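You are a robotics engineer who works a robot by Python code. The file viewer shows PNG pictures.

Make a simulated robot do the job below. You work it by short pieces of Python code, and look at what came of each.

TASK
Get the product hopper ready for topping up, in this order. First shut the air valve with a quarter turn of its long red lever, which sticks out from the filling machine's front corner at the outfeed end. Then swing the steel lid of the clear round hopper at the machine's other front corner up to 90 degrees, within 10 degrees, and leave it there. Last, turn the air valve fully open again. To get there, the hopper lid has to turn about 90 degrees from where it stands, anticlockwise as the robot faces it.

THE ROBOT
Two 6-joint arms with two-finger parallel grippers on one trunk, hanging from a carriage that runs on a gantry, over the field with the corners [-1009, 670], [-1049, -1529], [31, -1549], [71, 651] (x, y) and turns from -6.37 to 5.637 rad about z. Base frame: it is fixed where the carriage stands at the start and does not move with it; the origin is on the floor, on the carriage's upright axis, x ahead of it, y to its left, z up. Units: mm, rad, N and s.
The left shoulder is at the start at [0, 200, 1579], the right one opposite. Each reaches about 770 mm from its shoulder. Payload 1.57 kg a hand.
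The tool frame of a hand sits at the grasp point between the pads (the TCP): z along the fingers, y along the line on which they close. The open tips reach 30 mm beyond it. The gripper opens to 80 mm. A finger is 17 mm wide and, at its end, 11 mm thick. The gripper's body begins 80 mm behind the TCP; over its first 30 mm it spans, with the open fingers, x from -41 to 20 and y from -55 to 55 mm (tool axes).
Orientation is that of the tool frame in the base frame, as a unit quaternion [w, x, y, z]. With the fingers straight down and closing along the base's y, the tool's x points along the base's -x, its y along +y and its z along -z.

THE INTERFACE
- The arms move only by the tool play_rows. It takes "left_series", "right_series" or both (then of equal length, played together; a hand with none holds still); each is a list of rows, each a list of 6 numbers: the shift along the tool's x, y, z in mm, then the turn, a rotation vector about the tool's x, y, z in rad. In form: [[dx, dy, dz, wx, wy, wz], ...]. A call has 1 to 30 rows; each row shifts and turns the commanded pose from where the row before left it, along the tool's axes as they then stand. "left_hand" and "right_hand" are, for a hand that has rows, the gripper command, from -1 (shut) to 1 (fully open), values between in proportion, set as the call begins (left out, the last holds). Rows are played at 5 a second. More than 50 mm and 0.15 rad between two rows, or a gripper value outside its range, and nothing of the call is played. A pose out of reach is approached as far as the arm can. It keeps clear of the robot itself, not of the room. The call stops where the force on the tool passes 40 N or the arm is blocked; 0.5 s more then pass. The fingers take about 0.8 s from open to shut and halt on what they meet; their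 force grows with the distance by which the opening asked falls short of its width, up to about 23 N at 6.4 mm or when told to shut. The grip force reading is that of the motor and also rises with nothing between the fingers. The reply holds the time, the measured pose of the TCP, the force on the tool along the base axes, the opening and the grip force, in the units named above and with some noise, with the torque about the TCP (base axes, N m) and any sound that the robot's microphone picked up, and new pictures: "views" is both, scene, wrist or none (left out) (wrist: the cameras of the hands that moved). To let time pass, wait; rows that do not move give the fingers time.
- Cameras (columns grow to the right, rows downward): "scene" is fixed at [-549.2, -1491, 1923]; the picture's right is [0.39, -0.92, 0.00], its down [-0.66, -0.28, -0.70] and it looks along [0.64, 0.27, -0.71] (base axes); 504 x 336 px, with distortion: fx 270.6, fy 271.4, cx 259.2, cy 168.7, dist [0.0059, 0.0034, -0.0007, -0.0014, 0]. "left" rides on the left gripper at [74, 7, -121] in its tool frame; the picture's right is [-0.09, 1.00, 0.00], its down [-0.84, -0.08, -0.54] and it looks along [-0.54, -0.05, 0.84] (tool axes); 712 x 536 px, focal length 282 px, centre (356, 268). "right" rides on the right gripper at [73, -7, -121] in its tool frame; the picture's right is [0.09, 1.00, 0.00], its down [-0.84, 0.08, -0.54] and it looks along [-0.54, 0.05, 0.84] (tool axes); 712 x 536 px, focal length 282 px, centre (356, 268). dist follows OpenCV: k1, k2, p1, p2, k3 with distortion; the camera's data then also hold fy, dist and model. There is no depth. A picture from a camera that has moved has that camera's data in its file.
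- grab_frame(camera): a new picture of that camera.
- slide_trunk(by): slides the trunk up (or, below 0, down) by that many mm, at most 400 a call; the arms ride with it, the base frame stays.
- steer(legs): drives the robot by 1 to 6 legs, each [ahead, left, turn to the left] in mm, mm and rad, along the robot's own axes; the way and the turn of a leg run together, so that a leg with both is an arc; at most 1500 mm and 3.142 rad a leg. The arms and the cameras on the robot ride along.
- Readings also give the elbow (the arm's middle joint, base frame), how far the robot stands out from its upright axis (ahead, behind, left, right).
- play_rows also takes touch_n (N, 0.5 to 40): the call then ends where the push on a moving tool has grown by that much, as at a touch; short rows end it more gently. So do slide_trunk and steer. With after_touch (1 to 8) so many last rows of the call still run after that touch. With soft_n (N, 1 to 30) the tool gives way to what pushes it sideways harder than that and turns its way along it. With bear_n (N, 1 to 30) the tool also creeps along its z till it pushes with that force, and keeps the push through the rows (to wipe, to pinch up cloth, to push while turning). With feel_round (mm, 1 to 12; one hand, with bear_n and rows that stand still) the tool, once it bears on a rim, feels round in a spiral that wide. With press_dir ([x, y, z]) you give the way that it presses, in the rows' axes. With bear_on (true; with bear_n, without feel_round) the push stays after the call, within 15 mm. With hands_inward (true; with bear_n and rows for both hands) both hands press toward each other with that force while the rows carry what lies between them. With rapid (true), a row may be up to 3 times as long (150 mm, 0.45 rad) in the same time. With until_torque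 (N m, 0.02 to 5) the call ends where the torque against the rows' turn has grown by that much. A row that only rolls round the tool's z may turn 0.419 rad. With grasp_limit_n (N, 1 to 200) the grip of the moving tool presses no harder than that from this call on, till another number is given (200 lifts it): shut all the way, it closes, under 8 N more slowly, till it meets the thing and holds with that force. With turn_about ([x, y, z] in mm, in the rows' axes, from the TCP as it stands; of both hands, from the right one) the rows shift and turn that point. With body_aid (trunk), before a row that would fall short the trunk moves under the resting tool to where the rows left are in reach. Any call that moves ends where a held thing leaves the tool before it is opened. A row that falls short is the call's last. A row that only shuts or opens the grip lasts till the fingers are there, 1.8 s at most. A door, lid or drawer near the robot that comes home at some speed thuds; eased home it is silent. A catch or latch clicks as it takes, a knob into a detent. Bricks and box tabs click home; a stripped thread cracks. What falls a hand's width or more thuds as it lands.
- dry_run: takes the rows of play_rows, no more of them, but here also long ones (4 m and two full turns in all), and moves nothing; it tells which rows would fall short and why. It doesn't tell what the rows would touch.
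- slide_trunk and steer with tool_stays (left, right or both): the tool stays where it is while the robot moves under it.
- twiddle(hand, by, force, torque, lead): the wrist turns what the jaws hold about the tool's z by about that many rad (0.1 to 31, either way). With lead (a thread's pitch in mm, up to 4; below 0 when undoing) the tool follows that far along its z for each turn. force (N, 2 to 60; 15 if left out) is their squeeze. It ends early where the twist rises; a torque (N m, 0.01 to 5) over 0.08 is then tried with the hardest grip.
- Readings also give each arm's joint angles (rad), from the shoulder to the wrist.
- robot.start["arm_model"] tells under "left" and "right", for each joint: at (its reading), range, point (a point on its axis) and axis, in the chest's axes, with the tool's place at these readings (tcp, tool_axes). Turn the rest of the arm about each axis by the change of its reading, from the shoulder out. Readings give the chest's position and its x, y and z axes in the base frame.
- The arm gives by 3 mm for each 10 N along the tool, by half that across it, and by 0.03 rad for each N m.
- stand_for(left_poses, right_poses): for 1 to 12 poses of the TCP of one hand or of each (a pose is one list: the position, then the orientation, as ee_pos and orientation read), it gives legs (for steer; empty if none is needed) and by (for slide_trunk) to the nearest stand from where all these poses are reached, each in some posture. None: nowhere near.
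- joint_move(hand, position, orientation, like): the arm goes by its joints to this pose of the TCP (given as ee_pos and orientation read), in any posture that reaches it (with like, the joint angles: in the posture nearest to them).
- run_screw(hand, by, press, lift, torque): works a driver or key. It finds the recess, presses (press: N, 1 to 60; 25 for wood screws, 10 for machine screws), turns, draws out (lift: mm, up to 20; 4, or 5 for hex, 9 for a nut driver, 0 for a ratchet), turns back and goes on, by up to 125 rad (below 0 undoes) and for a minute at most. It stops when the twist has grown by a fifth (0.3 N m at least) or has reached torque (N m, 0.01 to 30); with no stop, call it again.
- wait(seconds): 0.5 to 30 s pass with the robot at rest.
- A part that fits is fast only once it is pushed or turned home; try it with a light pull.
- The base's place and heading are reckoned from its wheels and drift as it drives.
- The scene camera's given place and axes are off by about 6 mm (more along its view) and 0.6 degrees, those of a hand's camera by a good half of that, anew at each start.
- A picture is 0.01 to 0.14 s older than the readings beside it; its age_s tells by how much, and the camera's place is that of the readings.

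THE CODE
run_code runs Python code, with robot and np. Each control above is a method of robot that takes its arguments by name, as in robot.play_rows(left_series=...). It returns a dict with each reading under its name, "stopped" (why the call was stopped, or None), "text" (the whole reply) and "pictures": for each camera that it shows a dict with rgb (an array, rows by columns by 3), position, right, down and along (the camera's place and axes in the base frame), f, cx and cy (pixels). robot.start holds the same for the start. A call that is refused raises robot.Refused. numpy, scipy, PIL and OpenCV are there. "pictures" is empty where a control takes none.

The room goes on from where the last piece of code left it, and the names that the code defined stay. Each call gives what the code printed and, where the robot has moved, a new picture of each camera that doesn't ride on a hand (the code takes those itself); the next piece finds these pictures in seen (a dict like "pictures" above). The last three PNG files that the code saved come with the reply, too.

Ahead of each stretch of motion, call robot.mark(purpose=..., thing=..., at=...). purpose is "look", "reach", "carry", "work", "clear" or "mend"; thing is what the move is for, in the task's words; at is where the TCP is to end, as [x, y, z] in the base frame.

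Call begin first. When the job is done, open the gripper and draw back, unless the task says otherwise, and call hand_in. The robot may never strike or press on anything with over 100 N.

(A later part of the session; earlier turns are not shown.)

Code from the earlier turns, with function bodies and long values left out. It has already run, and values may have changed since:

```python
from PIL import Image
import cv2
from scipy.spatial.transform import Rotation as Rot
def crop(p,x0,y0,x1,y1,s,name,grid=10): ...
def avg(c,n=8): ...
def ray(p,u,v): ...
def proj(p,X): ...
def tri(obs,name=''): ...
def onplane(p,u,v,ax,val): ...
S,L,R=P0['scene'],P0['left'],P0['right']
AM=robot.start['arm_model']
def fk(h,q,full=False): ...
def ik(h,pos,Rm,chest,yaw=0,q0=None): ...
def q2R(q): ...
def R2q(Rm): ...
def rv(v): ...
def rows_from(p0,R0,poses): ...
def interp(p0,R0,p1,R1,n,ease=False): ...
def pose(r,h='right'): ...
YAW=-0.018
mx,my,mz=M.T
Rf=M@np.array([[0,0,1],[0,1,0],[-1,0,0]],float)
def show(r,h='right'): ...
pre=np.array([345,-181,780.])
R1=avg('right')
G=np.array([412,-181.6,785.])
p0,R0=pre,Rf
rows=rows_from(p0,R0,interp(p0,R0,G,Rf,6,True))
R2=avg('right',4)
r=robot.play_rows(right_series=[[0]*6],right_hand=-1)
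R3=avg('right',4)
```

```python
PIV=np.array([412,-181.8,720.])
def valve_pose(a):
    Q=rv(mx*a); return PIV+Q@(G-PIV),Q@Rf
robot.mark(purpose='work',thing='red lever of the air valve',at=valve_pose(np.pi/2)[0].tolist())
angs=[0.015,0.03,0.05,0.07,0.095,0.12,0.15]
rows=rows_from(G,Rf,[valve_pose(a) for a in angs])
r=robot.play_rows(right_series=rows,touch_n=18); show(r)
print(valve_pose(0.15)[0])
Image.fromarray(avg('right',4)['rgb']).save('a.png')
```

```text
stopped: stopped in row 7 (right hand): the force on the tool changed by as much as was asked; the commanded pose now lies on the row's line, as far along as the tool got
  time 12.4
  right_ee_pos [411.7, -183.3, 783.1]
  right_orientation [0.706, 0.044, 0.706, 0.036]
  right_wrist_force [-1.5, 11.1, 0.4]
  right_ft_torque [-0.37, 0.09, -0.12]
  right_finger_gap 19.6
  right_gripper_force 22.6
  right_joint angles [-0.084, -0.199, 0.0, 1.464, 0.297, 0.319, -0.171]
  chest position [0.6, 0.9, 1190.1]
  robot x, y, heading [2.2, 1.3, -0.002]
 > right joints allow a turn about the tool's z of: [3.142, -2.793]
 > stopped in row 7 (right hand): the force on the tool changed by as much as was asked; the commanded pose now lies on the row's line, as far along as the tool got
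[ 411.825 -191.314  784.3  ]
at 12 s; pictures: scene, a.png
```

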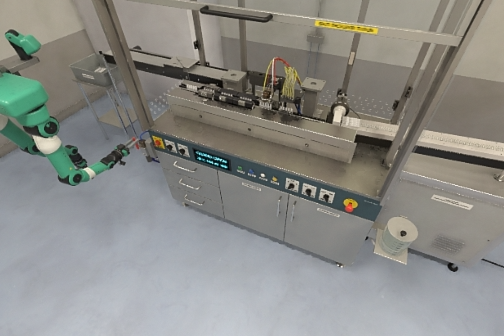

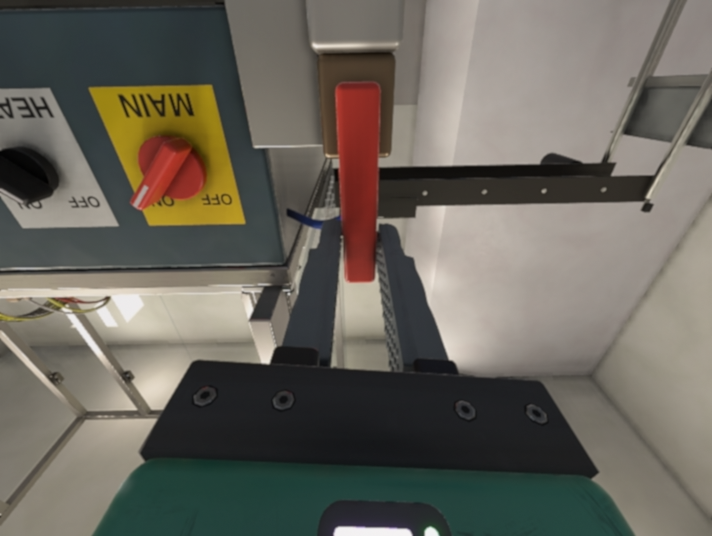

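```python
R4=avg('right',4)
def lever_angle(p,x=420,dbg=None):
    rgb=p['rgb'].astype(int)
    m=((rgb[...,0]>1.6*rgb[...,1])&(rgb[...,0]>1.6*rgb[...,2])&(rgb[...,0]>90))
    vs,us=np.nonzero(m)
    d=p['along']+np.outer((us-p['cx'])/p['f'],p['right'])+np.outer((vs-p['cy'])/p['f'],p['down'])
    X0=np.array([x,PIV[1],PIV[2]])
    X=p['position']+d*(((X0-p['position'])@mx)/(d@mx))[:,None]
    n,lab=cv2.connectedComponents(m.astype(np.uint8)); l=lab[vs,us]
    k=l[np.argmin(np.linalg.norm(X-X0,axis=1))]; X=X[l==k]
    Y=np.c_[(X-X0)@my,(X-X0)@mz].astype(np.float32)
    (c,wh,a)=cv2.minAreaRect(Y); 
    w,V=np.linalg.eigh(np.cov(Y.T)); ax=V[:,1]*np.sign(V[:,1]@np.array(c))
    s=Y@ax; t=Y@np.array([ax[1],-ax[0]])
    print('lever angle (deg, + = toward +y) %.1f'%np.degrees(np.arctan2(ax[0],ax[1])),'along',s.min().round(1),s.max().round(1),'across',t.min().round(1),t.max().round(1))
for p in [R1,R2,R3,R4]: lever_angle(p)
d=robot.dry_run(right_series=[[0,0,0,0,0,0]]); print(d)
p,Rm=pose(r); print(Rot.from_matrix(Rm@Rf.T).as_rotvec())
q=r['right_joint angles']
for a in np.linspace(0,-np.pi/2,7):
    q,e=ik('right',*valve_pose(a),np.array([-1,0,1189.]),q0=q); print(round(a,2),q,round(e,1))
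```

```text
lever angle (deg, + = toward +y) -0.2 along -11.1 83.8 across -9.4 9.7
lever angle (deg, + = toward +y) -0.2 along -11.8 83.0 across -7.6 10.8
lever angle (deg, + = toward +y) 0.4 along -11.8 83.1 across -7.7 10.8
lever angle (deg, + = toward +y) -0.2 along -12.1 81.9 across -8.9 9.8
{'stopped': None, 'text': 'every row is in reach', 'every row is in reach': '', 'pictures': {}}
[ 0.113 -0.001  0.007]
0.0 [-0.117 -0.195  0.     1.47   0.435  0.324 -0.415] 0.0
-0.26 [-0.203 -0.182  0.     1.448  0.644  0.374 -0.872] 0.0
-0.52 [-0.281 -0.159  0.     1.396  0.756  0.444 -1.229] 0.0
-0.79 [-0.345 -0.126  0.     1.316  0.796  0.52  -1.511] 0.0
-1.05 [-0.392 -0.086  0.     1.209  0.787  0.598 -1.74 ] 0.0
-1.31 [-0.421 -0.038  0.     1.075  0.745  0.677 -1.932] 0.0
-1.57 [-0.43   0.02   0.     0.912  0.679  0.762 -2.099] 0.0
at 12 s; pictures: scene
```

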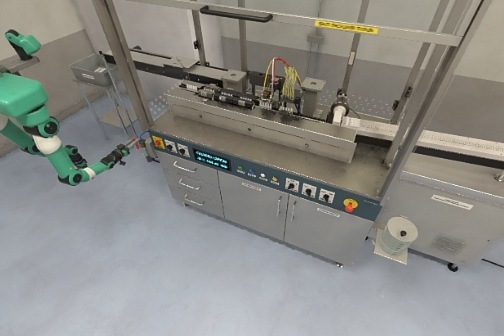

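```python
PIV=np.array([412,-181.8,719.])
robot.mark(purpose='work',thing='red lever of the air valve',at=valve_pose(-np.pi/2)[0].tolist())
pc,Rc=valve_pose(0.12); pc=pc+[0,1,0]
angs=[0.07,0.02,-0.02,-0.06,-0.10,-0.14,-0.18,-0.22,-0.26]
rows=rows_from(pc,Rc,[valve_pose(a) for a in angs])
r=robot.play_rows(right_series=rows,touch_n=30); show(r)
print(valve_pose(angs[-1])[0]); p,Rm=pose(r); print(Rot.from_matrix(Rm@Rf.T).as_rotvec())
R5=avg('right',4); lever_angle(R5)
Image.fromarray(R5['rgb']).save('a.png')
```

```text
stopped: None
  time 15.0
  right_ee_pos [411.9, -166.6, 781.5]
  right_orientation [0.7, -0.084, 0.702, -0.099]
  right_wrist_force [-3.3, -6.2, 0.0]
  right_ft_torque [-0.13, 0.12, -0.06]
  right_finger_gap 17.9
  right_gripper_force 22.9
  right_joint angles [-0.206, -0.182, 0.0, 1.442, 0.642, 0.384, -0.866]
  chest position [0.3, -2.2, 1189.4]
  robot x, y, heading [2.2, 1.4, -0.002]
 > right joints allow a turn about the tool's z of: [3.84, -2.094]
[ 412.305 -164.642  782.73 ]
[-0.26   0.005 -0.003]
lever angle (deg, + = toward +y) 14.7 along -12.0 82.6 across -9.1 9.4
at 15 s; pictures: scene, a.png
```

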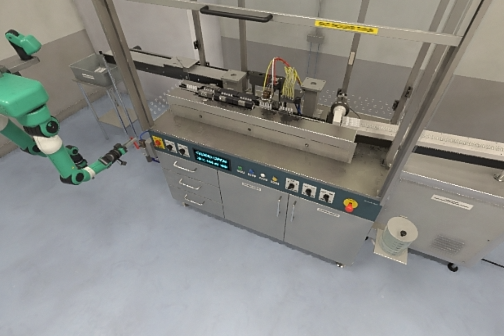

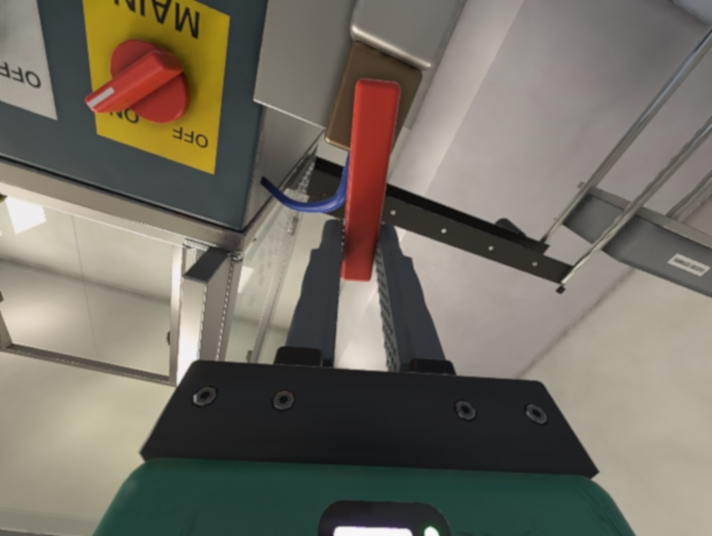

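```python
pc,Rc=valve_pose(-0.26)
angs=[-0.32]+list(np.linspace(-0.41,-1.43,11))+[-1.50,-1.55,-1.58,-1.60]
rows=rows_from(pc,Rc,[valve_pose(a) for a in angs])
r=robot.play_rows(right_series=rows); show(r)
print(valve_pose(angs[-1])[0]); p,Rm=pose(r); print(Rot.from_matrix(Rm@Rf.T).as_rotvec())
R6=avg('right',4); lever_angle(R6)
Image.fromarray(R6['rgb']).save('a.png')
```

```text
stopped: None
  time 18.4
  right_ee_pos [412.4, -119.0, 720.0]
  right_orientation [-0.495, 0.493, -0.504, 0.508]
  right_wrist_force [-5.6, -5.3, 11.6]
  right_ft_torque [0.53, -0.02, 0.02]
  right_finger_gap 17.6
  right_gripper_force 22.8
  right_joint angles [-0.435, 0.026, 0.0, 0.89, 0.677, 0.785, -2.091]
  chest position [0.3, -2.0, 1189.6]
  robot x, y, heading [2.1, 1.4, -0.002]
 > right joints allow a turn about the tool's z of: [5.061, -0.873]
[ 413.184 -115.845  716.873]
[-1.572  0.028 -0.009]
lever angle (deg, + = toward +y) 89.8 along -13.5 61.0 across -8.7 9.6
at 18 s; pictures: scene, a.png
```

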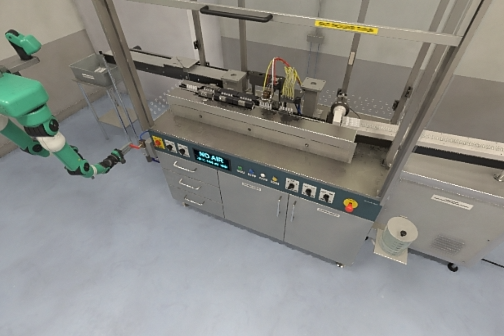

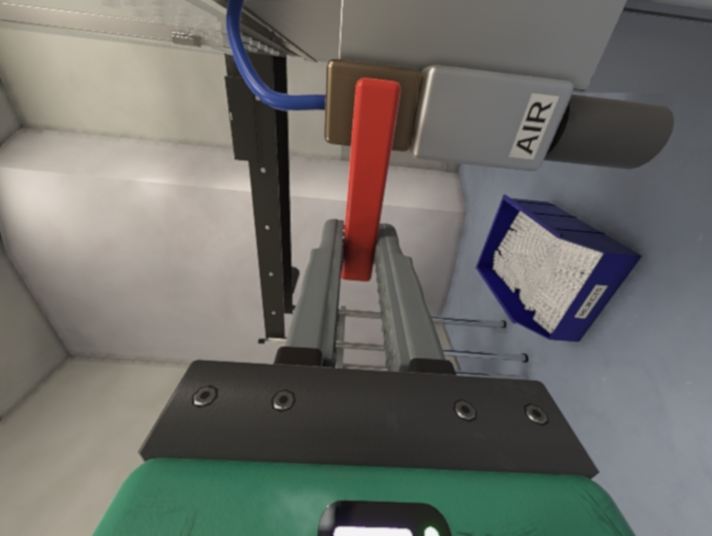

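```python
S1=avg('scene',16)
crop(S1,340,180,440,280,10,'a.png')
crop(S1,115,115,245,185,8,'b.png')
for X in [[423,-181.7,710],[423,-181.7,802],[492.7,-270.6,707.7]]: print(proj(S1,X))
for y in [-1745,-1755]:
    print('bracket',onplane(S1,371,227,1,y),'panel',onplane(S1,374,221,1,y),onplane(S1,381.5,205.5,1,y))
print('panel left', [onplane(R1,u,v,0,493).round() for u,v in [(278,19),(290,230)]])
for z in [560,590,620]:
    a,b=onplane(S1,373.5,252,2,z),onplane(S1,406,263.5,2,z); print(z,a,b,onplane(S1,377,228,2,z))
```

```text
[138.434 145.549]
[133.948 134.877]
[155.732 143.041]
bracket [  464.83  -1745.      602.657] panel [  469.126 -1745.      656.757] [  483.746 -1745.      779.973]
bracket [  504.752 -1755.      550.675] panel [  509.218 -1755.      606.904] [  524.413 -1755.      734.972]
panel left [array([ 493., -250.,  671.]), array([ 493., -247.,  839.])]
560 [  341.563 -1785.273   560.   ] [  341.485 -1949.733   560.   ] [  504.33  -1786.084   560.   ]
590 [  321.957 -1778.796   590.   ] [  321.881 -1939.637   590.   ] [  481.142 -1779.589   590.   ]
620 [  302.351 -1772.319   620.   ] [  302.277 -1929.54    620.   ] [  457.953 -1773.095   620.   ]
at 18 s; pictures: a.png, b.png
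```

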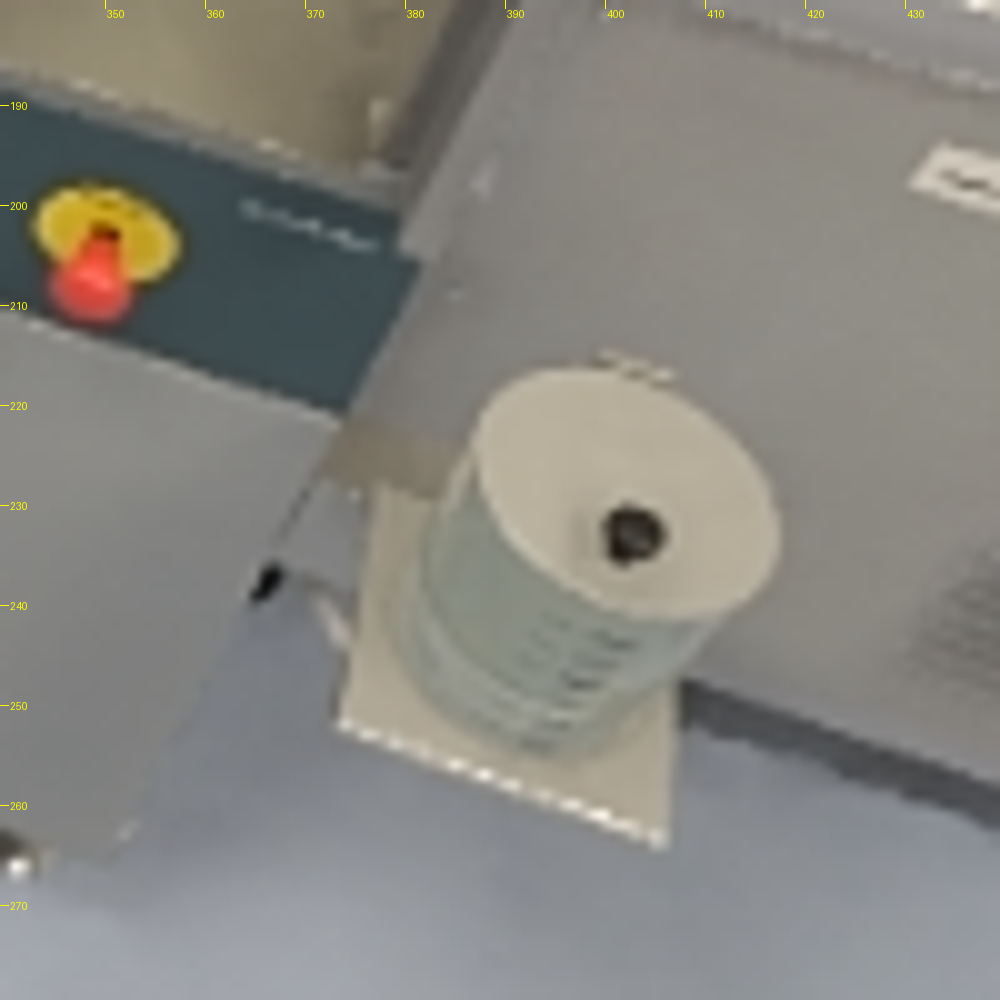

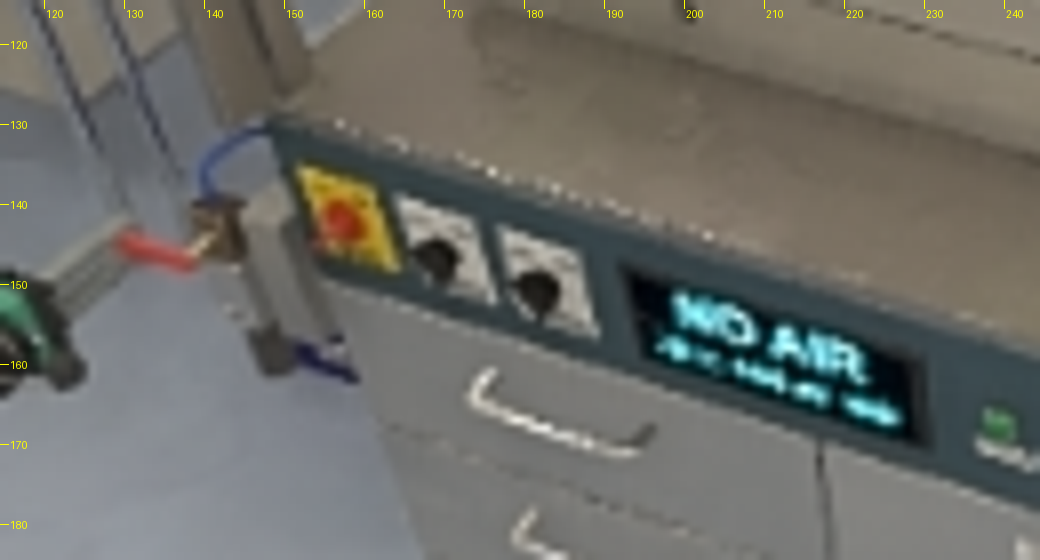

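```python
Sc=dict(S1); Sc['cy']=S1['cy']+2.8; Sc['cx']=S1['cx']-1.0
b=onplane(Sc,371,227,0,470); print('bracket',b)
z=b[2]; a1,b1=onplane(Sc,373.5,252,2,z),onplane(Sc,406,263.5,2,z); w=np.linalg.norm(a1-b1); c=(a1+b1)/2+mx*w/2; print(a1,b1,w,c)
lc=onplane(Sc,402.2,228.6,0,c[0]); print('lid centre',lc)
print([onplane(Sc,u,v,2,lc[2]).round() for u,v in [(387,224),(417.5,233),(403,217),(400,240)]],'knob',onplane(Sc,402.8,232.7,2,lc[2]+22))
H=lc+mx*76; K=onplane(Sc,402.8,232.7,2,lc[2]+22)
def lid_pose(phi,th,psi,back=12):
    # th: tool pitch below the lid plane; psi: yaw about the lid normal
    Q=rv(my*phi); Rm=Q@rv(mz*psi)@rv(my*th)@Rf
    return H+Q@(K-H)-Rm[:,2]*back,Rm
idx=[0,1,3,4,5,6]; lo=np.array(AM['right']['range'])[idx,0];hi=np.array(AM['right']['range'])[idx,1]
res=[]
import time; t0=time.time()
for cx in [20,-40]:
  for cz in [1190,1250,1310,1370]:
    for th0,th1 in [(10,10),(20,20),(25,5),(35,5)]:
      for psi in [-10,0,15,25]:
        ch=np.array([cx,-1540,cz]); q=[0.5,-0.3,0,1.4,-1.0,0.6,1.0]; Q=[];ok=True
        for s in np.linspace(0,1,10):
            q,e=ik('right',*lid_pose(s*np.pi/2,np.radians(th0+(th1-th0)*s),np.radians(psi)),ch,yaw=YAW,q0=q)
            if e>1: ok=False;break
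            Q.append(q[idx])
        if ok:
            Q=np.array(Q); mg=min((Q-lo).min(),(hi-Q).min(),Q[:,2].min()-0.25)
            res.append((mg,cx,cz,th0,th1,psi,np.abs(np.diff(Q,axis=0)).max(),Q[0],Q[-1]))
res.sort(key=lambda t:-t[0])
for t in res[:30]: print(round(t[0],2),t[1:6],round(t[6],2),t[7].round(2),t[8].round(2))
print(len(res),time.time()-t0)
```

```text
bracket [  470.    -1743.944   623.104]
[  318.565 -1774.569   623.104] [  317.909 -1932.516   623.104] 157.94763570499015 [  397.198 -1854.964   623.104]
lid centre [  397.198 -1854.95    780.328]
[array([  396., -1784.,   780.]), array([  400., -1924.,   780.]), array([  471., -1855.,   780.]), array([  327., -1848.,   780.])] knob [  356.104 -1851.658   802.328]
0 9.239660501480103
at 18 s; pictures: none, as the robot has not moved
```

```python
def trial(ch,yaw,th0,th1,psi0,psi1,q,n=10,pr=True,flip=False):
    Q=[];E=[]
    for s in np.linspace(0,1,n):
        p,Rm=lid_pose(s*np.pi/2,np.radians(th0+(th1-th0)*s),np.radians(psi0+(psi1-psi0)*s))
        if flip: Rm=Rm@rv([0,0,np.pi])
        q,e=ik('right',p,Rm,np.array(ch,float),yaw=yaw,q0=q); Q.append(q);E.append(e)
        if pr: print(round(s*90),q.round(2),round(e,1))
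        elif e>1: return None
    return np.array(Q)
for a in [([20,-1540,1250],YAW,10,10,15,15),([20,-1540,1250],YAW,10,10,30,30),([20,-1540,1300],0.5,10,10,20,20)]:
    print(a); trial(*a,[0.5,-0.3,0,1.4,-1.0,0.6,1.0])
```

```text
([20, -1540, 1250], -0.018, 10, 10, 15, 15)
0 [ 0.96 -0.15  0.    1.42 -1.64  1.19  1.31] 0.0
10 [ 0.9  -0.18  0.    1.7  -1.92  1.18  1.71] 0.0
20 [ 0.81 -0.13  0.    1.89 -2.19  1.27  2.08] 0.0
30 [ 0.71 -0.03  0.    1.99 -2.4   1.45  2.38] 0.0
40 [ 0.61  0.13  0.    2.   -2.54  1.66  2.59] 0.0
50 [ 0.53  0.3   0.    1.9  -2.64  1.84  2.73] 0.0
60 [ 0.45  0.48  0.    1.71 -2.73  1.97  2.81] 0.0
70 [ 0.39  0.67  0.    1.42 -2.8   2.01  2.84] 3.6
80 [ 0.35  0.89  0.    1.   -2.86  1.97  2.84] 3.4
90 [ 0.34  1.19  0.    0.33 -2.86  1.72  2.81] 23.1
([20, -1540, 1250], -0.018, 10, 10, 30, 30)
0 [ 1.01  0.06  0.    1.19 -1.73  1.48  1.26] 0.0
10 [ 0.96  0.02  0.    1.48 -1.89  1.49  1.62] 0.0
20 [ 0.89  0.05  0.    1.66 -2.05  1.55  1.93] 0.0
30 [ 0.81  0.14  0.    1.74 -2.19  1.66  2.2 ] 0.0
40 [ 0.72  0.26  0.    1.74 -2.3   1.78  2.42] 0.0
50 [ 0.64  0.41  0.    1.64 -2.4   1.9   2.58] 0.0
60 [ 0.56  0.57  0.    1.46 -2.48  1.97  2.68] 0.0
70 [ 0.5   0.76  0.    1.15 -2.57  1.99  2.72] 0.0
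80 [ 0.45  1.05  0.    0.56 -2.67  1.84  2.68] 0.0
90 [ 0.4   1.2   0.    0.25 -2.74  1.72  2.72] 29.9
([20, -1540, 1300], 0.5, 10, 10, 20, 20)
0 [ 1.87 -0.01  0.    1.05 -1.82  1.59  1.03] 22.9
10 [ 1.87 -0.12  0.    1.43 -1.95  1.62  1.35] 7.3
20 [ 1.79 -0.15  0.    1.69 -2.08  1.64  1.63] 0.0
30 [ 1.65 -0.12  0.    1.86 -2.22  1.68  1.93] 0.0
40 [ 1.5  -0.03  0.    1.95 -2.37  1.77  2.2 ] 0.0
50 [ 1.35  0.09  0.    1.95 -2.5   1.9   2.41] 0.0
60 [ 1.23  0.24  0.    1.86 -2.61  2.01  2.56] 1.9
70 [ 1.13  0.37  0.    1.66 -2.7   2.01  2.64] 19.0
80 [ 1.05  0.59  0.    1.28 -2.79  2.01  2.68] 25.1
90 [ 0.99  0.81  0.    0.88 -2.86  2.01  2.72] 9.3
at 18 s; pictures: none, as the robot has not moved
```

```python
def ika(pos,Rm,ch,yaw,sgn):
    C=rv([0,0,yaw]); p=C.T@(pos-ch); Rl=C.T@Rm
    w=p-225*Rl[:,2]-np.array([0,-199.6,0])
    a=np.arctan2(w[1],w[0]); rr=np.hypot(w[0],w[1]); D=np.linalg.norm(w)
    l1,l2=304.7,237.5
    c=(D*D-l1*l1-l2*l2)/(2*l1*l2); e=np.arccos(np.clip(c,-1,1))
    u=np.arctan2(rr,-w[2])-np.arctan2(l2*np.sin(e),l1+l2*np.cos(e))
    q1=u-0.1098; f=u+e+0.141; q3=f-q1
    F=rv([0,0,a])@rv([0,-f,0])@np.diag([-1,1,-1.]); N=F.T@Rl
    # N = Rz(q4) Ry(-q5) Rz(q6)
    b=-sgn*np.arccos(np.clip(N[2,2],-1,1)); sb=np.sign(b)
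    q4=np.arctan2(N[1,2]*sb,N[0,2]*sb); q6=np.arctan2(N[2,1]*sb,-N[2,0]*sb)
    return np.array([-a,q1,0,q3,q4,-b,q6]),D
print(ika(*lid_pose(0,np.radians(10),np.radians(15)),np.array([20,-1540,1250.]),YAW,1))
def score(v,sgn,pr=False):
    cx,yaw,cz,th0,th1,psi=v; ch=np.array([cx,-1540,cz]); mg=9;Q=[]
    for s in np.linspace(0,1,7):
        q,D=ika(*lid_pose(s*np.pi/2,np.radians(th0+(th1-th0)*s),np.radians(psi)),ch,yaw,sgn)
        m=min((q[idx]-lo).min(),(hi-q[idx]).min(),(542-D)/150,abs(q[5])-0.1); mg=min(mg,m);Q.append(q)
        if pr: print(round(s*90),q.round(2),round(D),round(m,2))
    if np.abs(np.diff(Q,axis=0)).max()>2: mg-=1
    return -mg
from scipy.optimize import differential_evolution
for sgn in [1,-1]:
  for rigid in [True,False]:
    f=(lambda v:score([v[0],v[1],v[2],v[3],v[3],v[5]],sgn)) if rigid else (lambda v:score(v,sgn))
    s=differential_evolution(f,[(-100,25),(-0.3,0.9),(1100,1600),(0,80),(-5,40),(-15,35) if rigid else (-5,5)],maxiter=25,popsize=8,seed=1,polish=False)
    v=s.x.copy()
    if rigid: v[4]=v[3]
    print(sgn,rigid,v.round(2),-s.fun); score(v,sgn,True)
```

```text
(array([ 0.961, -0.148,  0.   ,  1.415, -1.641,  1.189,  1.312]), np.float64(454.35632896070103))
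1 True [  -5.07    0.23 1281.24    0.41    0.41   22.81] 0.0864687178431871
0 [ 1.36  0.13  0.    0.71 -1.54  1.52  0.84] 528 0.09
15 [ 1.29 -0.06  0.    1.4  -1.79  1.41  1.47] 456 0.57
30 [ 1.16 -0.05  0.    1.72 -2.08  1.44  1.98] 404 0.56
45 [ 1.    0.1   0.    1.83 -2.33  1.61  2.39] 385 0.4
60 [ 0.86  0.32  0.    1.72 -2.5   1.81  2.65] 405 0.2
75 [ 0.75  0.58  0.    1.4  -2.64  1.92  2.78] 456 0.09
90 [ 0.66  0.94  0.    0.7  -2.77  1.81  2.78] 529 0.09
1 False [  14.05    0.7  1283.35   56.26   -4.74    4.92] -0.1444303691554092
0 [ 1.81 -0.28  0.    2.06 -2.6   1.54  2.01] 340 0.06
15 [ 1.69 -0.2   0.    2.16 -2.69  1.71  2.2 ] 317 0.17
30 [ 1.57 -0.08  0.    2.21 -2.76  1.87  2.38] 308 0.1
45 [ 1.45  0.06  0.    2.18 -2.83  2.02  2.52] 314 -0.01
60 [ 1.35  0.2   0.    2.08 -2.89  2.11  2.62] 335 -0.11
75 [ 1.26  0.34  0.    1.92 -2.95  2.15  2.69] 368 -0.14
90 [ 1.19  0.47  0.    1.7  -3.01  2.13  2.74] 408 -0.14
-1 True [ -97.58    0.36 1380.49    1.91    1.91   -8.25] -0.3594427573758473
0 [ 0.88  0.18  0.    0.25  2.74 -1.13 -2.98] 596 -0.36
15 [ 0.83 -0.    0.    0.87  2.48 -0.49 -2.67] 517 0.17
30 [ 0.75 -0.07  0.    1.38  0.55 -0.34 -0.71] 460 0.24
45 [ 0.67  0.06  0.    1.52  0.08 -0.82 -0.27] 438 0.13
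60 [ 0.61  0.31  0.    1.38 -0.03 -1.19 -0.19] 459 -0.23
75 [ 0.57  0.67  0.    0.89 -0.1  -1.31 -0.15] 515 -0.35
90 [ 0.53  1.03  0.    0.25 -0.15 -1.29 -0.11] 594 -0.35
-1 False [  -2.26    0.68 1530.06   68.04   -4.79   -4.3 ] -0.05087930095312432
0 [ 1.48  0.28  0.    0.25  0.83 -0.33 -1.47] 549 -0.04
15 [ 1.4   0.09  0.    0.79  0.31 -0.62 -0.87] 523 0.13
30 [ 1.32  0.06  0.    0.99  0.16 -0.8  -0.66] 506 0.16
45 [ 1.24  0.11  0.    1.06  0.08 -0.93 -0.53] 500 0.03
60 [ 1.16  0.21  0.    1.    0.02 -1.01 -0.44] 505 -0.05
75 [ 1.11  0.36  0.    0.8  -0.02 -1.01 -0.38] 522 -0.05
90 [ 1.06  0.65  0.    0.25 -0.06 -0.8  -0.33] 549 -0.05
at 18 s; pictures: none, as the robot has not moved
```

```python
pc,Rc=valve_pose(-1.60)
pv,Rv=valve_pose(-np.pi/2); pv=pv+np.array([0,-2,0.5])
pb=pv-mx*65
TRAV=np.array([295,-325,800.]); RT=rv(mz*np.radians(15))@rv(my*np.radians(30))@Rf
qT,D=ika(TRAV,RT,np.array([0,0,1189.]),0,1); print(qT,D)
robot.mark(purpose='clear',thing='red lever of the air valve',at=pb.tolist())
rows=rows_from(pc,Rc,[(pv,Rv),(pv,Rv),(pv,Rv)]+interp(pv,Rv,pb,Rv,4,True))
r=robot.play_rows(right_series=rows,right_hand=0.25); show(r)
R7=avg('right',4); lever_angle(R7); r7=r
if r['stopped'] is None:
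    robot.mark(purpose='reach',thing='knob of the hopper lid',at=[295,-1725,890])
    r=robot.joint_move(hand='right',position=TRAV.tolist(),orientation=R2q(RT),like=qT.tolist()); show(r)
    r=robot.slide_trunk(by=90); show(r); print(r['stands out'],r['left_ee_pos'],r['right_elbow'])
Image.fromarray(R7['rgb']).save('a.png')
```

```text
[ 1.02  -0.221  0.     2.043 -2.158  1.442  1.945] 342.6409189471476
stopped: None
  time 20.4
  right_ee_pos [347.7, -117.6, 720.4]
  right_orientation [0.495, -0.495, 0.505, -0.505]
  right_wrist_force [-0.2, 0.5, -0.6]
  right_ft_torque [0.03, -0.02, -0.02]
  right_finger_gap 50.7
  right_gripper_force 0.0
  right_joint angles [-0.611, -0.175, 0.0, 1.112, 0.888, 0.862, -2.246]
  chest position [-0.3, 0.4, 1189.8]
  robot x, y, heading [2.2, 1.4, -0.002]
 > right joints allow a turn about the tool's z of: [5.236, -0.698]
lever angle (deg, + = toward +y) 89.9 along -13.7 81.6 across -10.0 8.8
stopped: None
  time 25.1
  right_ee_pos [295.6, -326.4, 799.8]
  right_orientation [0.497, -0.106, 0.859, 0.061]
  right_wrist_force [-0.6, 0.7, -0.5]
  right_ft_torque [-0.01, -0.01, 0.0]
  right_finger_gap 50.7
  right_gripper_force 0.0
  right_joint angles [1.025, -0.218, 0.0, 2.035, -2.152, 1.442, 1.937]
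  chest position [-0.4, 0.4, 1189.8]
  robot x, y, heading [2.2, 1.4, -0.002]
stopped: None
  time 26.5
  right_ee_pos [295.2, -324.3, 888.9]
  right_orientation [0.498, -0.106, 0.858, 0.061]
  right_wrist_force [0.1, 0.0, 0.4]
  right_ft_torque [-0.01, 0.0, 0.01]
  right_finger_gap 50.7
  right_gripper_force 0.1
  right_joint angles [1.025, -0.22, 0.0, 2.032, -2.15, 1.442, 1.93]
  chest position [0.2, 0.5, 1280.6]
  robot x, y, heading [2.2, 1.4, -0.002]
[333.0, 94.0, 263.0, 426.0] [231.0, 199.5, 590.0] [-16.2, -170.1, 977.3]
at 27 s; pictures: scene, a.png
```

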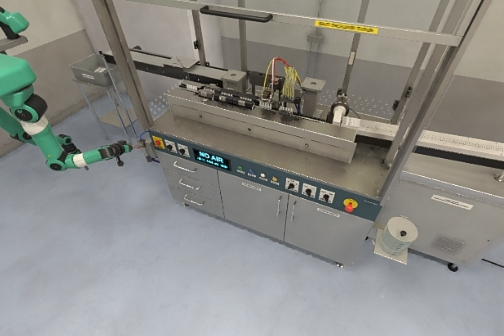

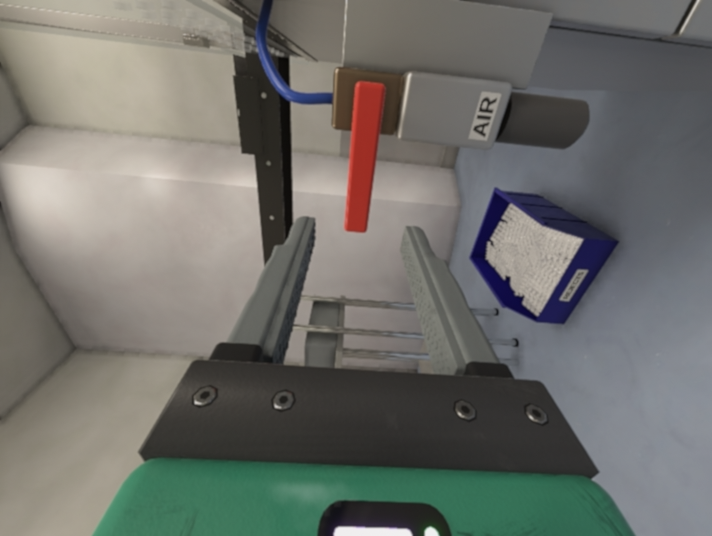

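```python
R8=avg('right',4); r8=r
robot.mark(purpose='reach',thing='knob of the hopper lid',at=[295,-1725,890])
r=robot.steer(legs=[[0,-1400,0]]); show(r)
R9=avg('right'); r9=r
Image.fromarray(R9['rgb']).save('a.png'); Image.fromarray(R8['rgb']).save('b.png')
```

```text
stopped: None
  time 33.8
  right_ee_pos [344.3, -1726.8, 889.2]
  right_orientation [0.495, -0.131, 0.855, 0.076]
  right_wrist_force [-0.4, 0.3, 0.8]
  right_ft_torque [-0.02, 0.0, -0.03]
  right_finger_gap 50.7
  right_gripper_force 0.0
  right_joint angles [1.025, -0.218, 0.0, 2.035, -2.152, 1.442, 1.936]
  chest position [30.6, -1419.1, 1279.8]
  robot x, y, heading [32.1, -1421.6, 0.061]
at 34 s; pictures: scene, a.png, b.png
```

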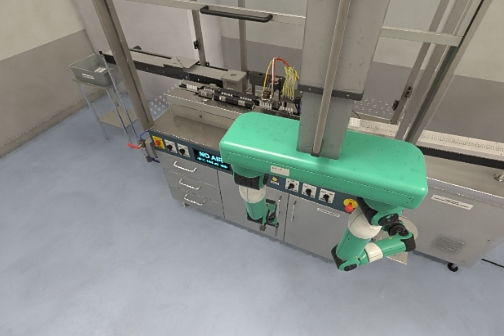

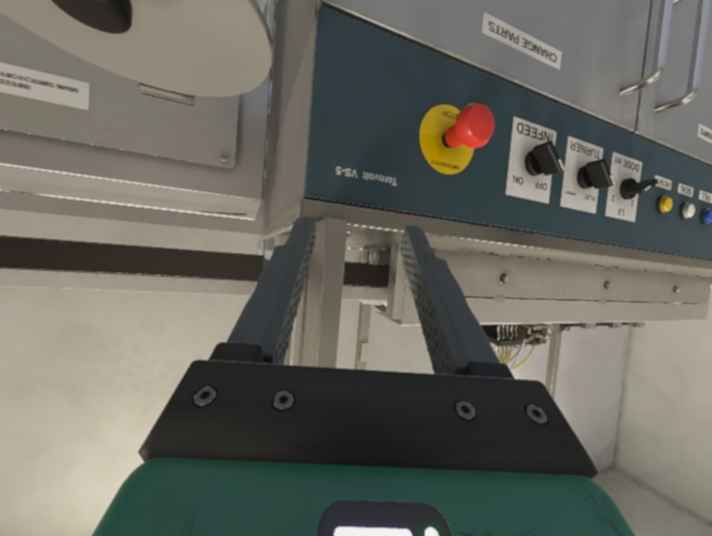

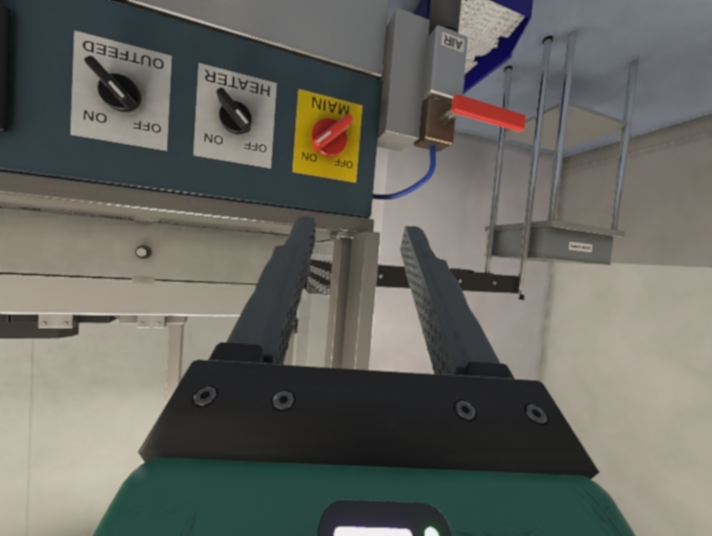

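```python
crop(R9,0,0,340,230,4,'a.png',20)
tri([(R9,167,97),(Sc,403,216)],'hinge')
tri([(R9,322,3),(Sc,374,221)],'panel bottom')
tri([(R9,305,198),(Sc,381.5,205.5)],'panel top')
tri([(R9,447,139),(Sc,350,202.7)],'estop plate')
print('knob top',onplane(R9,82,-5,0,356))
for z in [770,780,790]:
    print([onplane(R9,u,v,2,z).round() for u,v in [(0,8),(100,68),(167,92),(220,97),(272,55),(256,0)]])
print('panel top',[onplane(R9,u,v,2,839).round() for u,v in [(305,198),(500,227),(711,258)]])
print('panel bottom',[onplane(R9,u,v,2,671).round() for u,v in [(322,3),(500,75),(711,160)]])
print('panel bottom',[onplane(R8,u,v,2,671).round() for u,v in [(118,0),(381,77)]])
```

```text
hinge [  486.  -1847.4   772.1] [array([-0.6, -0.1]), array([-2.1, -0.8])]
panel bottom [  454.4 -1733.8   682.8] [array([-0.5,  0.6]), array([-2. ,  1.5])]
panel top [  448.5 -1737.2   843.1] [array([ 0.1, -0. ]), array([ 0.7, -0.1])]
estop plate [  467.9 -1589.6   757.6] [array([-0.4,  0.3]), array([-1.2,  1.2])]
knob top [  356.    -1842.507   795.028]
[array([  427., -1909.,   770.]), array([  469., -1883.,   770.]), array([  482., -1846.,   770.]), array([  469., -1807.,   770.]), array([  398., -1771.,   770.]), array([  361., -1781.,   770.])]
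[array([  409., -1898.,   780.]), array([  446., -1874.,   780.]), array([  458., -1840.,   780.]), array([  446., -1804.,   780.]), array([  381., -1772.,   780.]), array([  348., -1780.,   780.])]
[array([  390., -1886.,   790.]), array([  424., -1865.,   790.]), array([  435., -1834.,   790.]), array([  424., -1801.,   790.]), array([  365., -1772.,   790.]), array([  335., -1780.,   790.])]
panel top [array([  472., -1733.,   839.]), array([  480., -1491.,   839.]), array([ 494., -927.,  839.])]
panel bottom [array([  468., -1731.,   671.]), array([  471., -1524.,   671.]), array([  478., -1024.,   671.])]
panel bottom [array([ 489., -515.,  671.]), array([ 494., -252.,  671.])]
at 34 s; pictures: a.png
```

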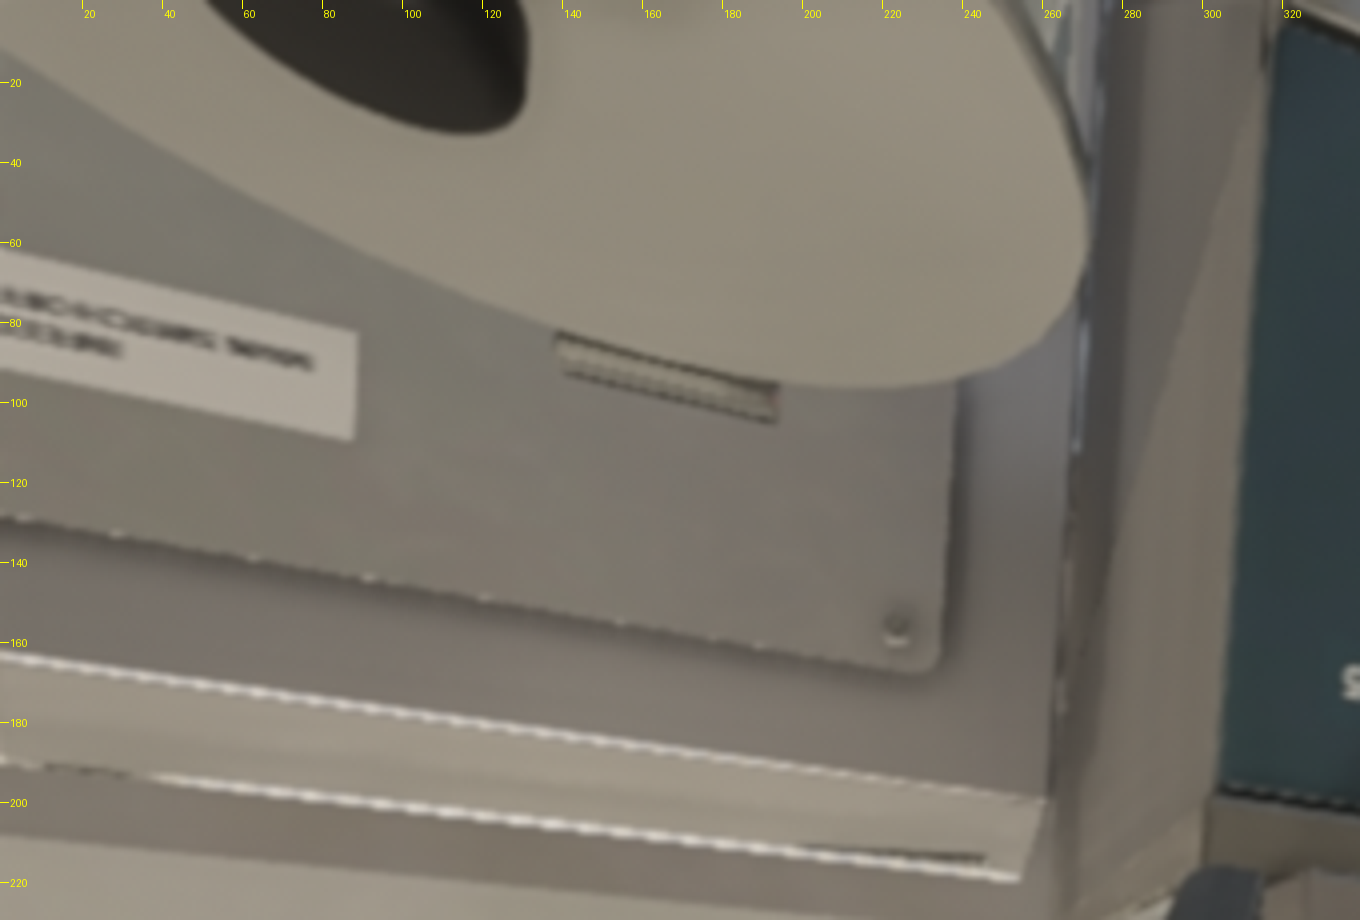

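```python
H=np.array([484,-1847,772.]);K=np.array([364,-1843,792.])
def score(v,pr=False,cy=-1523,cx=24,back=12):
    yaw,cz,th0,th1,psi=v; ch=np.array([cx,cy,cz]); mg=9;Q=[]
    for s in np.linspace(0,1,10):
        q,D=ika(*lid_pose(s*np.pi/2,np.radians(th0+(th1-th0)*s),np.radians(psi),back),ch,yaw,1)
        m=min((q[idx]-lo).min(),(hi-q[idx]).min(),(542-D)/150,abs(q[5])-0.1); mg=min(mg,m);Q.append(q)
        if pr: print(round(s*90),q.round(2),round(D),round(m,2))
    return -mg
for th in [(3,3),(8,8),(15,0)]:
  for czb in [(1150,1400),(1279,1281)]:
    s=differential_evolution(lambda v:score([v[0],v[1],th[0],th[1],v[2]]),[(-0.1,0.6),czb,(0,35)],maxiter=20,popsize=7,seed=1,polish=False)
    print(th,s.x.round(2),round(-s.fun,3))
score([s.x[0],s.x[1],th[0],th[1],s.x[2]],True)
```

```text
(3, 3) [   0.2  1286.28   22.74] 0.062
(3, 3) [   0.17 1281.     22.38] 0.061
(8, 8) [   0.36 1309.12   24.13] 0.03
(8, 8) [   0.23 1280.96   21.45] 0.004
(15, 0) [   0.32 1320.04   25.75] 0.122
(15, 0) [   0.14 1280.97   22.72] 0.089
0 [ 1.26 -0.02  0.    1.18 -1.79  1.4   1.19] 485 0.38
10 [ 1.2  -0.07  0.    1.47 -1.94  1.41  1.52] 446 0.6
20 [ 1.12 -0.06  0.    1.66 -2.1   1.45  1.83] 416 0.56
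30 [ 1.03  0.    0.    1.77 -2.25  1.53  2.1 ] 396 0.47
40 [ 0.93  0.1   0.    1.81 -2.37  1.65  2.33] 388 0.36
50 [ 0.84  0.23  0.    1.77 -2.47  1.76  2.51] 395 0.24
60 [ 0.76  0.37  0.    1.66 -2.55  1.86  2.64] 415 0.15
70 [ 0.69  0.52  0.    1.47 -2.63  1.92  2.72] 446 0.09
80 [ 0.63  0.69  0.    1.19 -2.7   1.92  2.77] 484 0.09
90 [ 0.59  0.93  0.    0.71 -2.77  1.8   2.77] 528 0.09
at 34 s; pictures: none, as the robot has not moved
```

```python
robot.mark(purpose='reach',thing='knob of the hopper lid',at=[370,-1796,889])
r=robot.steer(legs=[[-20,-103,0.11]]); show(r)
R10=avg('right'); r10=r
Image.fromarray(R10['rgb']).save('a.png'); crop(R10,100,0,460,160,4,'b.png',20)
```

```text
stopped: None
  time 35.3
  right_ee_pos [367.1, -1798.0, 890.1]
  right_orientation [0.49, -0.179, 0.846, 0.104]
  right_wrist_force [1.1, -0.8, 0.1]
  right_ft_torque [-0.02, 0.01, 0.02]
  right_finger_gap 50.7
  right_gripper_force 0.1
  right_joint angles [1.025, -0.218, 0.0, 2.035, -2.152, 1.442, 1.936]
  chest position [22.8, -1526.4, 1280.0]
  robot x, y, heading [23.7, -1526.6, 0.168]
at 35 s; pictures: scene, a.png, b.png
```

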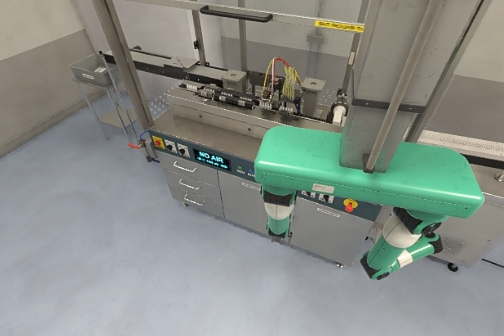

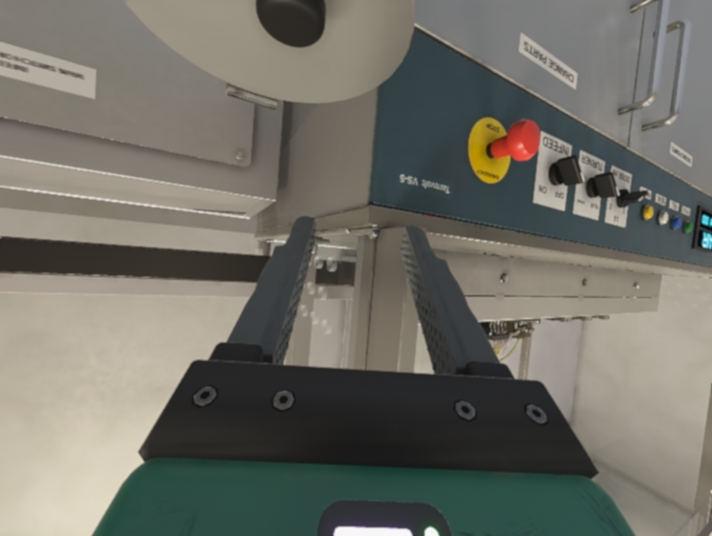

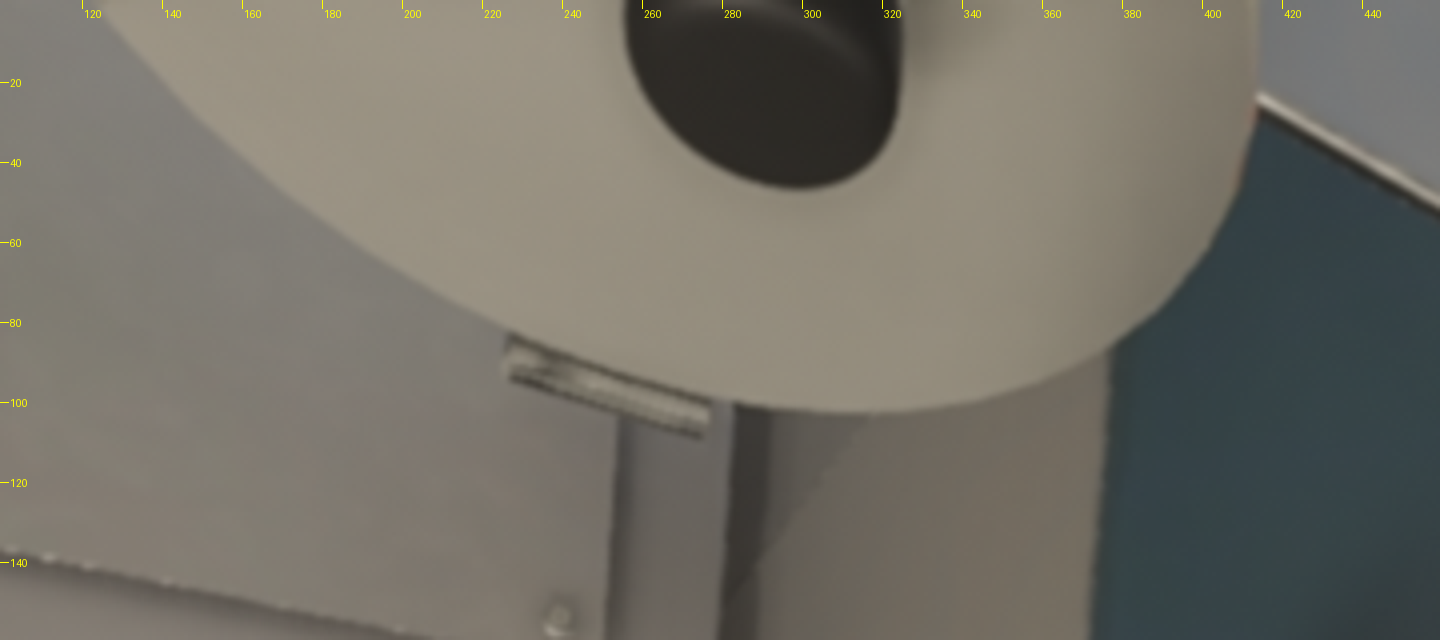

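```python
tri([(R9,139.5,88),(R10,226,88.5)],'hinge -y')
tri([(R9,194,100),(R10,276.5,104)],'hinge +y')
tri([(R9,305,198),(R10,370,203)],'panel top corner')
tri([(R9,447,139),(R10,489.5,150)],'estop')
tri([(R9,224,156),(R10,239.5,154)],'screw')
def circ(pts):
    A=np.c_[2*pts[:,0],2*pts[:,1],np.ones(len(pts))]; b=(pts[:,:2]**2).sum(1); s=np.linalg.lstsq(A,b,rcond=None)[0]
    r_=np.sqrt(s[2]+s[0]**2+s[1]**2); return np.r_[s[:2],r_,np.std(np.hypot(pts[:,0]-s[0],pts[:,1]-s[1]))].round(1)
lid9=[(0,13),(50,42),(100,67),(137,82),(194,95),(220,96),(250,90),(268,72),(271,55),(265,28),(249,0)]
lid10=[(124,0),(150,31),(200,68),(226,82),(280,99.5),(315,102.5),(350,98),(377,86),(400,64),(413,28)]
kn9=[(51,0),(70,17),(95,30),(115,33),(128,27),(131.5,14)]
kn10=[(256,10),(262,26),(275,40),(298,46.5),(315,41),(323,28),(300,8),(275,0.5)]
for z in [765,770,775,780]:
    print(z,circ(np.array([onplane(R9,u,v,2,z) for u,v in lid9])),circ(np.array([onplane(R10,u,v,2,z) for u,v in lid10])))
for z in [790,795,800,805]:
    print(z,circ(np.array([onplane(R9,u,v,2,z) for u,v in kn9])),circ(np.array([onplane(R10,u,v,2,z) for u,v in kn10])))
print('panel bottom',[onplane(R10,u,v,2,671).round() for u,v in [(414,25),(560,112),(700,195)]])
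```

```text
hinge -y [  467.7 -1859.4   778.2] [array([0.2, 0.8]), array([-0. , -0.6])]
hinge +y [  468.9 -1824.6   777.5] [array([0.1, 1. ]), array([-0. , -0.9])]
panel top corner [  477.6 -1732.6   837.9] [array([-0. , -0.1]), array([-0. ,  0.1])]
estop [  472.4 -1586.    755.5] [array([-0.1,  0.5]), array([ 0.2, -0.6])]
screw [  771.7 -1831.9   733.3] [array([-0. ,  0.4]), array([-0. , -0.4])]
765 [  413.1 -1847.4    76.4     0.7] [  412.9 -1837.3    76.3     0.4]
770 [  404.7 -1844.4    73.2     0.6] [  405.8 -1838.2    73.2     0.4]
775 [  396.3 -1841.4    70.1     0.6] [  398.7 -1839.2    70.      0.4]
780 [  387.9 -1838.5    66.9     0.6] [  391.6 -1840.2    66.9     0.4]
790 [  370.4 -1846.8    15.3     1.4] [  371.7 -1836.4    12.9     0.9]
795 [  362.1 -1843.1    14.5     1.3] [  364.9 -1837.7    12.2     0.9]
800 [  353.7 -1839.4    13.7     1.2] [  358.1 -1838.9    11.5     0.8]
805 [  345.3 -1835.6    12.9     1.2] [  351.3 -1840.2    10.9     0.8]
panel bottom [array([  469., -1706.,   671.]), array([  480., -1448.,   671.]), array([ 506., -781.,  671.])]
at 35 s; pictures: none, as the robot has not moved
```

```python
H=np.array([470,-1842,777.]);K=np.array([357,-1839,791.])
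def score2(th0,th1,psi,back=10,pr=False,end=90):
    ch=np.array(r10['chest position']); mg=9
    for s in np.linspace(0,1,10):
        q,D=ika(*lid_pose(s*np.radians(end),np.radians(th0+(th1-th0)*s),np.radians(psi),back),ch,0.168,1)
        m=min((q[idx]-lo).min(),(hi-q[idx]).min(),(542-D)/150); mg=min(mg,m)
        if pr: print(round(s*end),q.round(2),round(D),round(m,2))
    return mg
for th in [(2,2),(5,5),(8,8),(8,2)]:
    print(th,[round(score2(*th,psi),3) for psi in [18,20,22,25,28,31]])
score2(5,5,24,pr=True)
pg,Rg=lid_pose(0,np.radians(5),np.radians(24),10)
ppre=pg-Rg[:,2]*40+np.array([0,0,10.])
p0,R0=pose(r)
robot.mark(purpose='reach',thing='knob of the hopper lid',at=pg.tolist())
rows=rows_from(p0,R0,interp(p0,R0,ppre,Rg,8,True))
r=robot.play_rows(right_series=rows); show(r); print(ppre)
R11=avg('right'); r11=r
Image.fromarray(R11['rgb']).save('a.png'); crop(R11,220,120,500,300,5,'b.png',10)
```

```text
(2, 2) [np.float64(0.017), np.float64(0.019), np.float64(0.022), np.float64(0.027), np.float64(0.03), np.float64(-0.008)]
(5, 5) [np.float64(-0.005), np.float64(0.001), np.float64(0.004), np.float64(0.011), np.float64(0.02), np.float64(0.011)]
(8, 8) [np.float64(-0.029), np.float64(-0.013), np.float64(-0.008), np.float64(0.001), np.float64(-0.015), np.float64(-0.058)]
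(8, 2) [np.float64(0.012), np.float64(0.015), np.float64(0.018), np.float64(0.023), np.float64(0.03), np.float64(0.038)]
0 [ 1.35  0.08  0.    0.84 -1.65  1.53  0.92] 519 0.15
10 [ 1.3  -0.05  0.    1.29 -1.8   1.47  1.33] 471 0.47
20 [ 1.23 -0.09  0.    1.57 -1.97  1.47  1.67] 431 0.54
30 [ 1.13 -0.05  0.    1.74 -2.14  1.52  1.98] 401 0.48
40 [ 1.02  0.03  0.    1.83 -2.3   1.63  2.26] 385 0.38
50 [ 0.91  0.16  0.    1.82 -2.42  1.76  2.47] 386 0.24
60 [ 0.82  0.31  0.    1.73 -2.52  1.89  2.62] 404 0.12
70 [ 0.73  0.47  0.    1.54 -2.61  1.97  2.72] 435 0.03
80 [ 0.67  0.65  0.    1.25 -2.7   2.    2.77] 477 0.01
90 [ 0.61  0.9   0.    0.75 -2.78  1.9   2.77] 525 0.08
stopped: None
  time 37.3
  right_ee_pos [310.0, -1858.1, 804.2]
  right_orientation [0.664, -0.146, 0.721, 0.134]
  right_wrist_force [-0.2, 0.6, -0.7]
  right_ft_torque [-0.04, 0.0, -0.02]
  right_finger_gap 50.7
  right_gripper_force 0.0
  right_joint angles [1.527, 0.049, 0.0, 0.946, -1.742, 1.681, 0.976]
  chest position [22.8, -1526.6, 1280.0]
  robot x, y, heading [23.7, -1527.1, 0.168]
 > right joints allow a turn about the tool's z of: [1.92, -3.84]
[  311.139 -1858.437   805.358]
at 37 s; pictures: scene, a.png, b.png
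```

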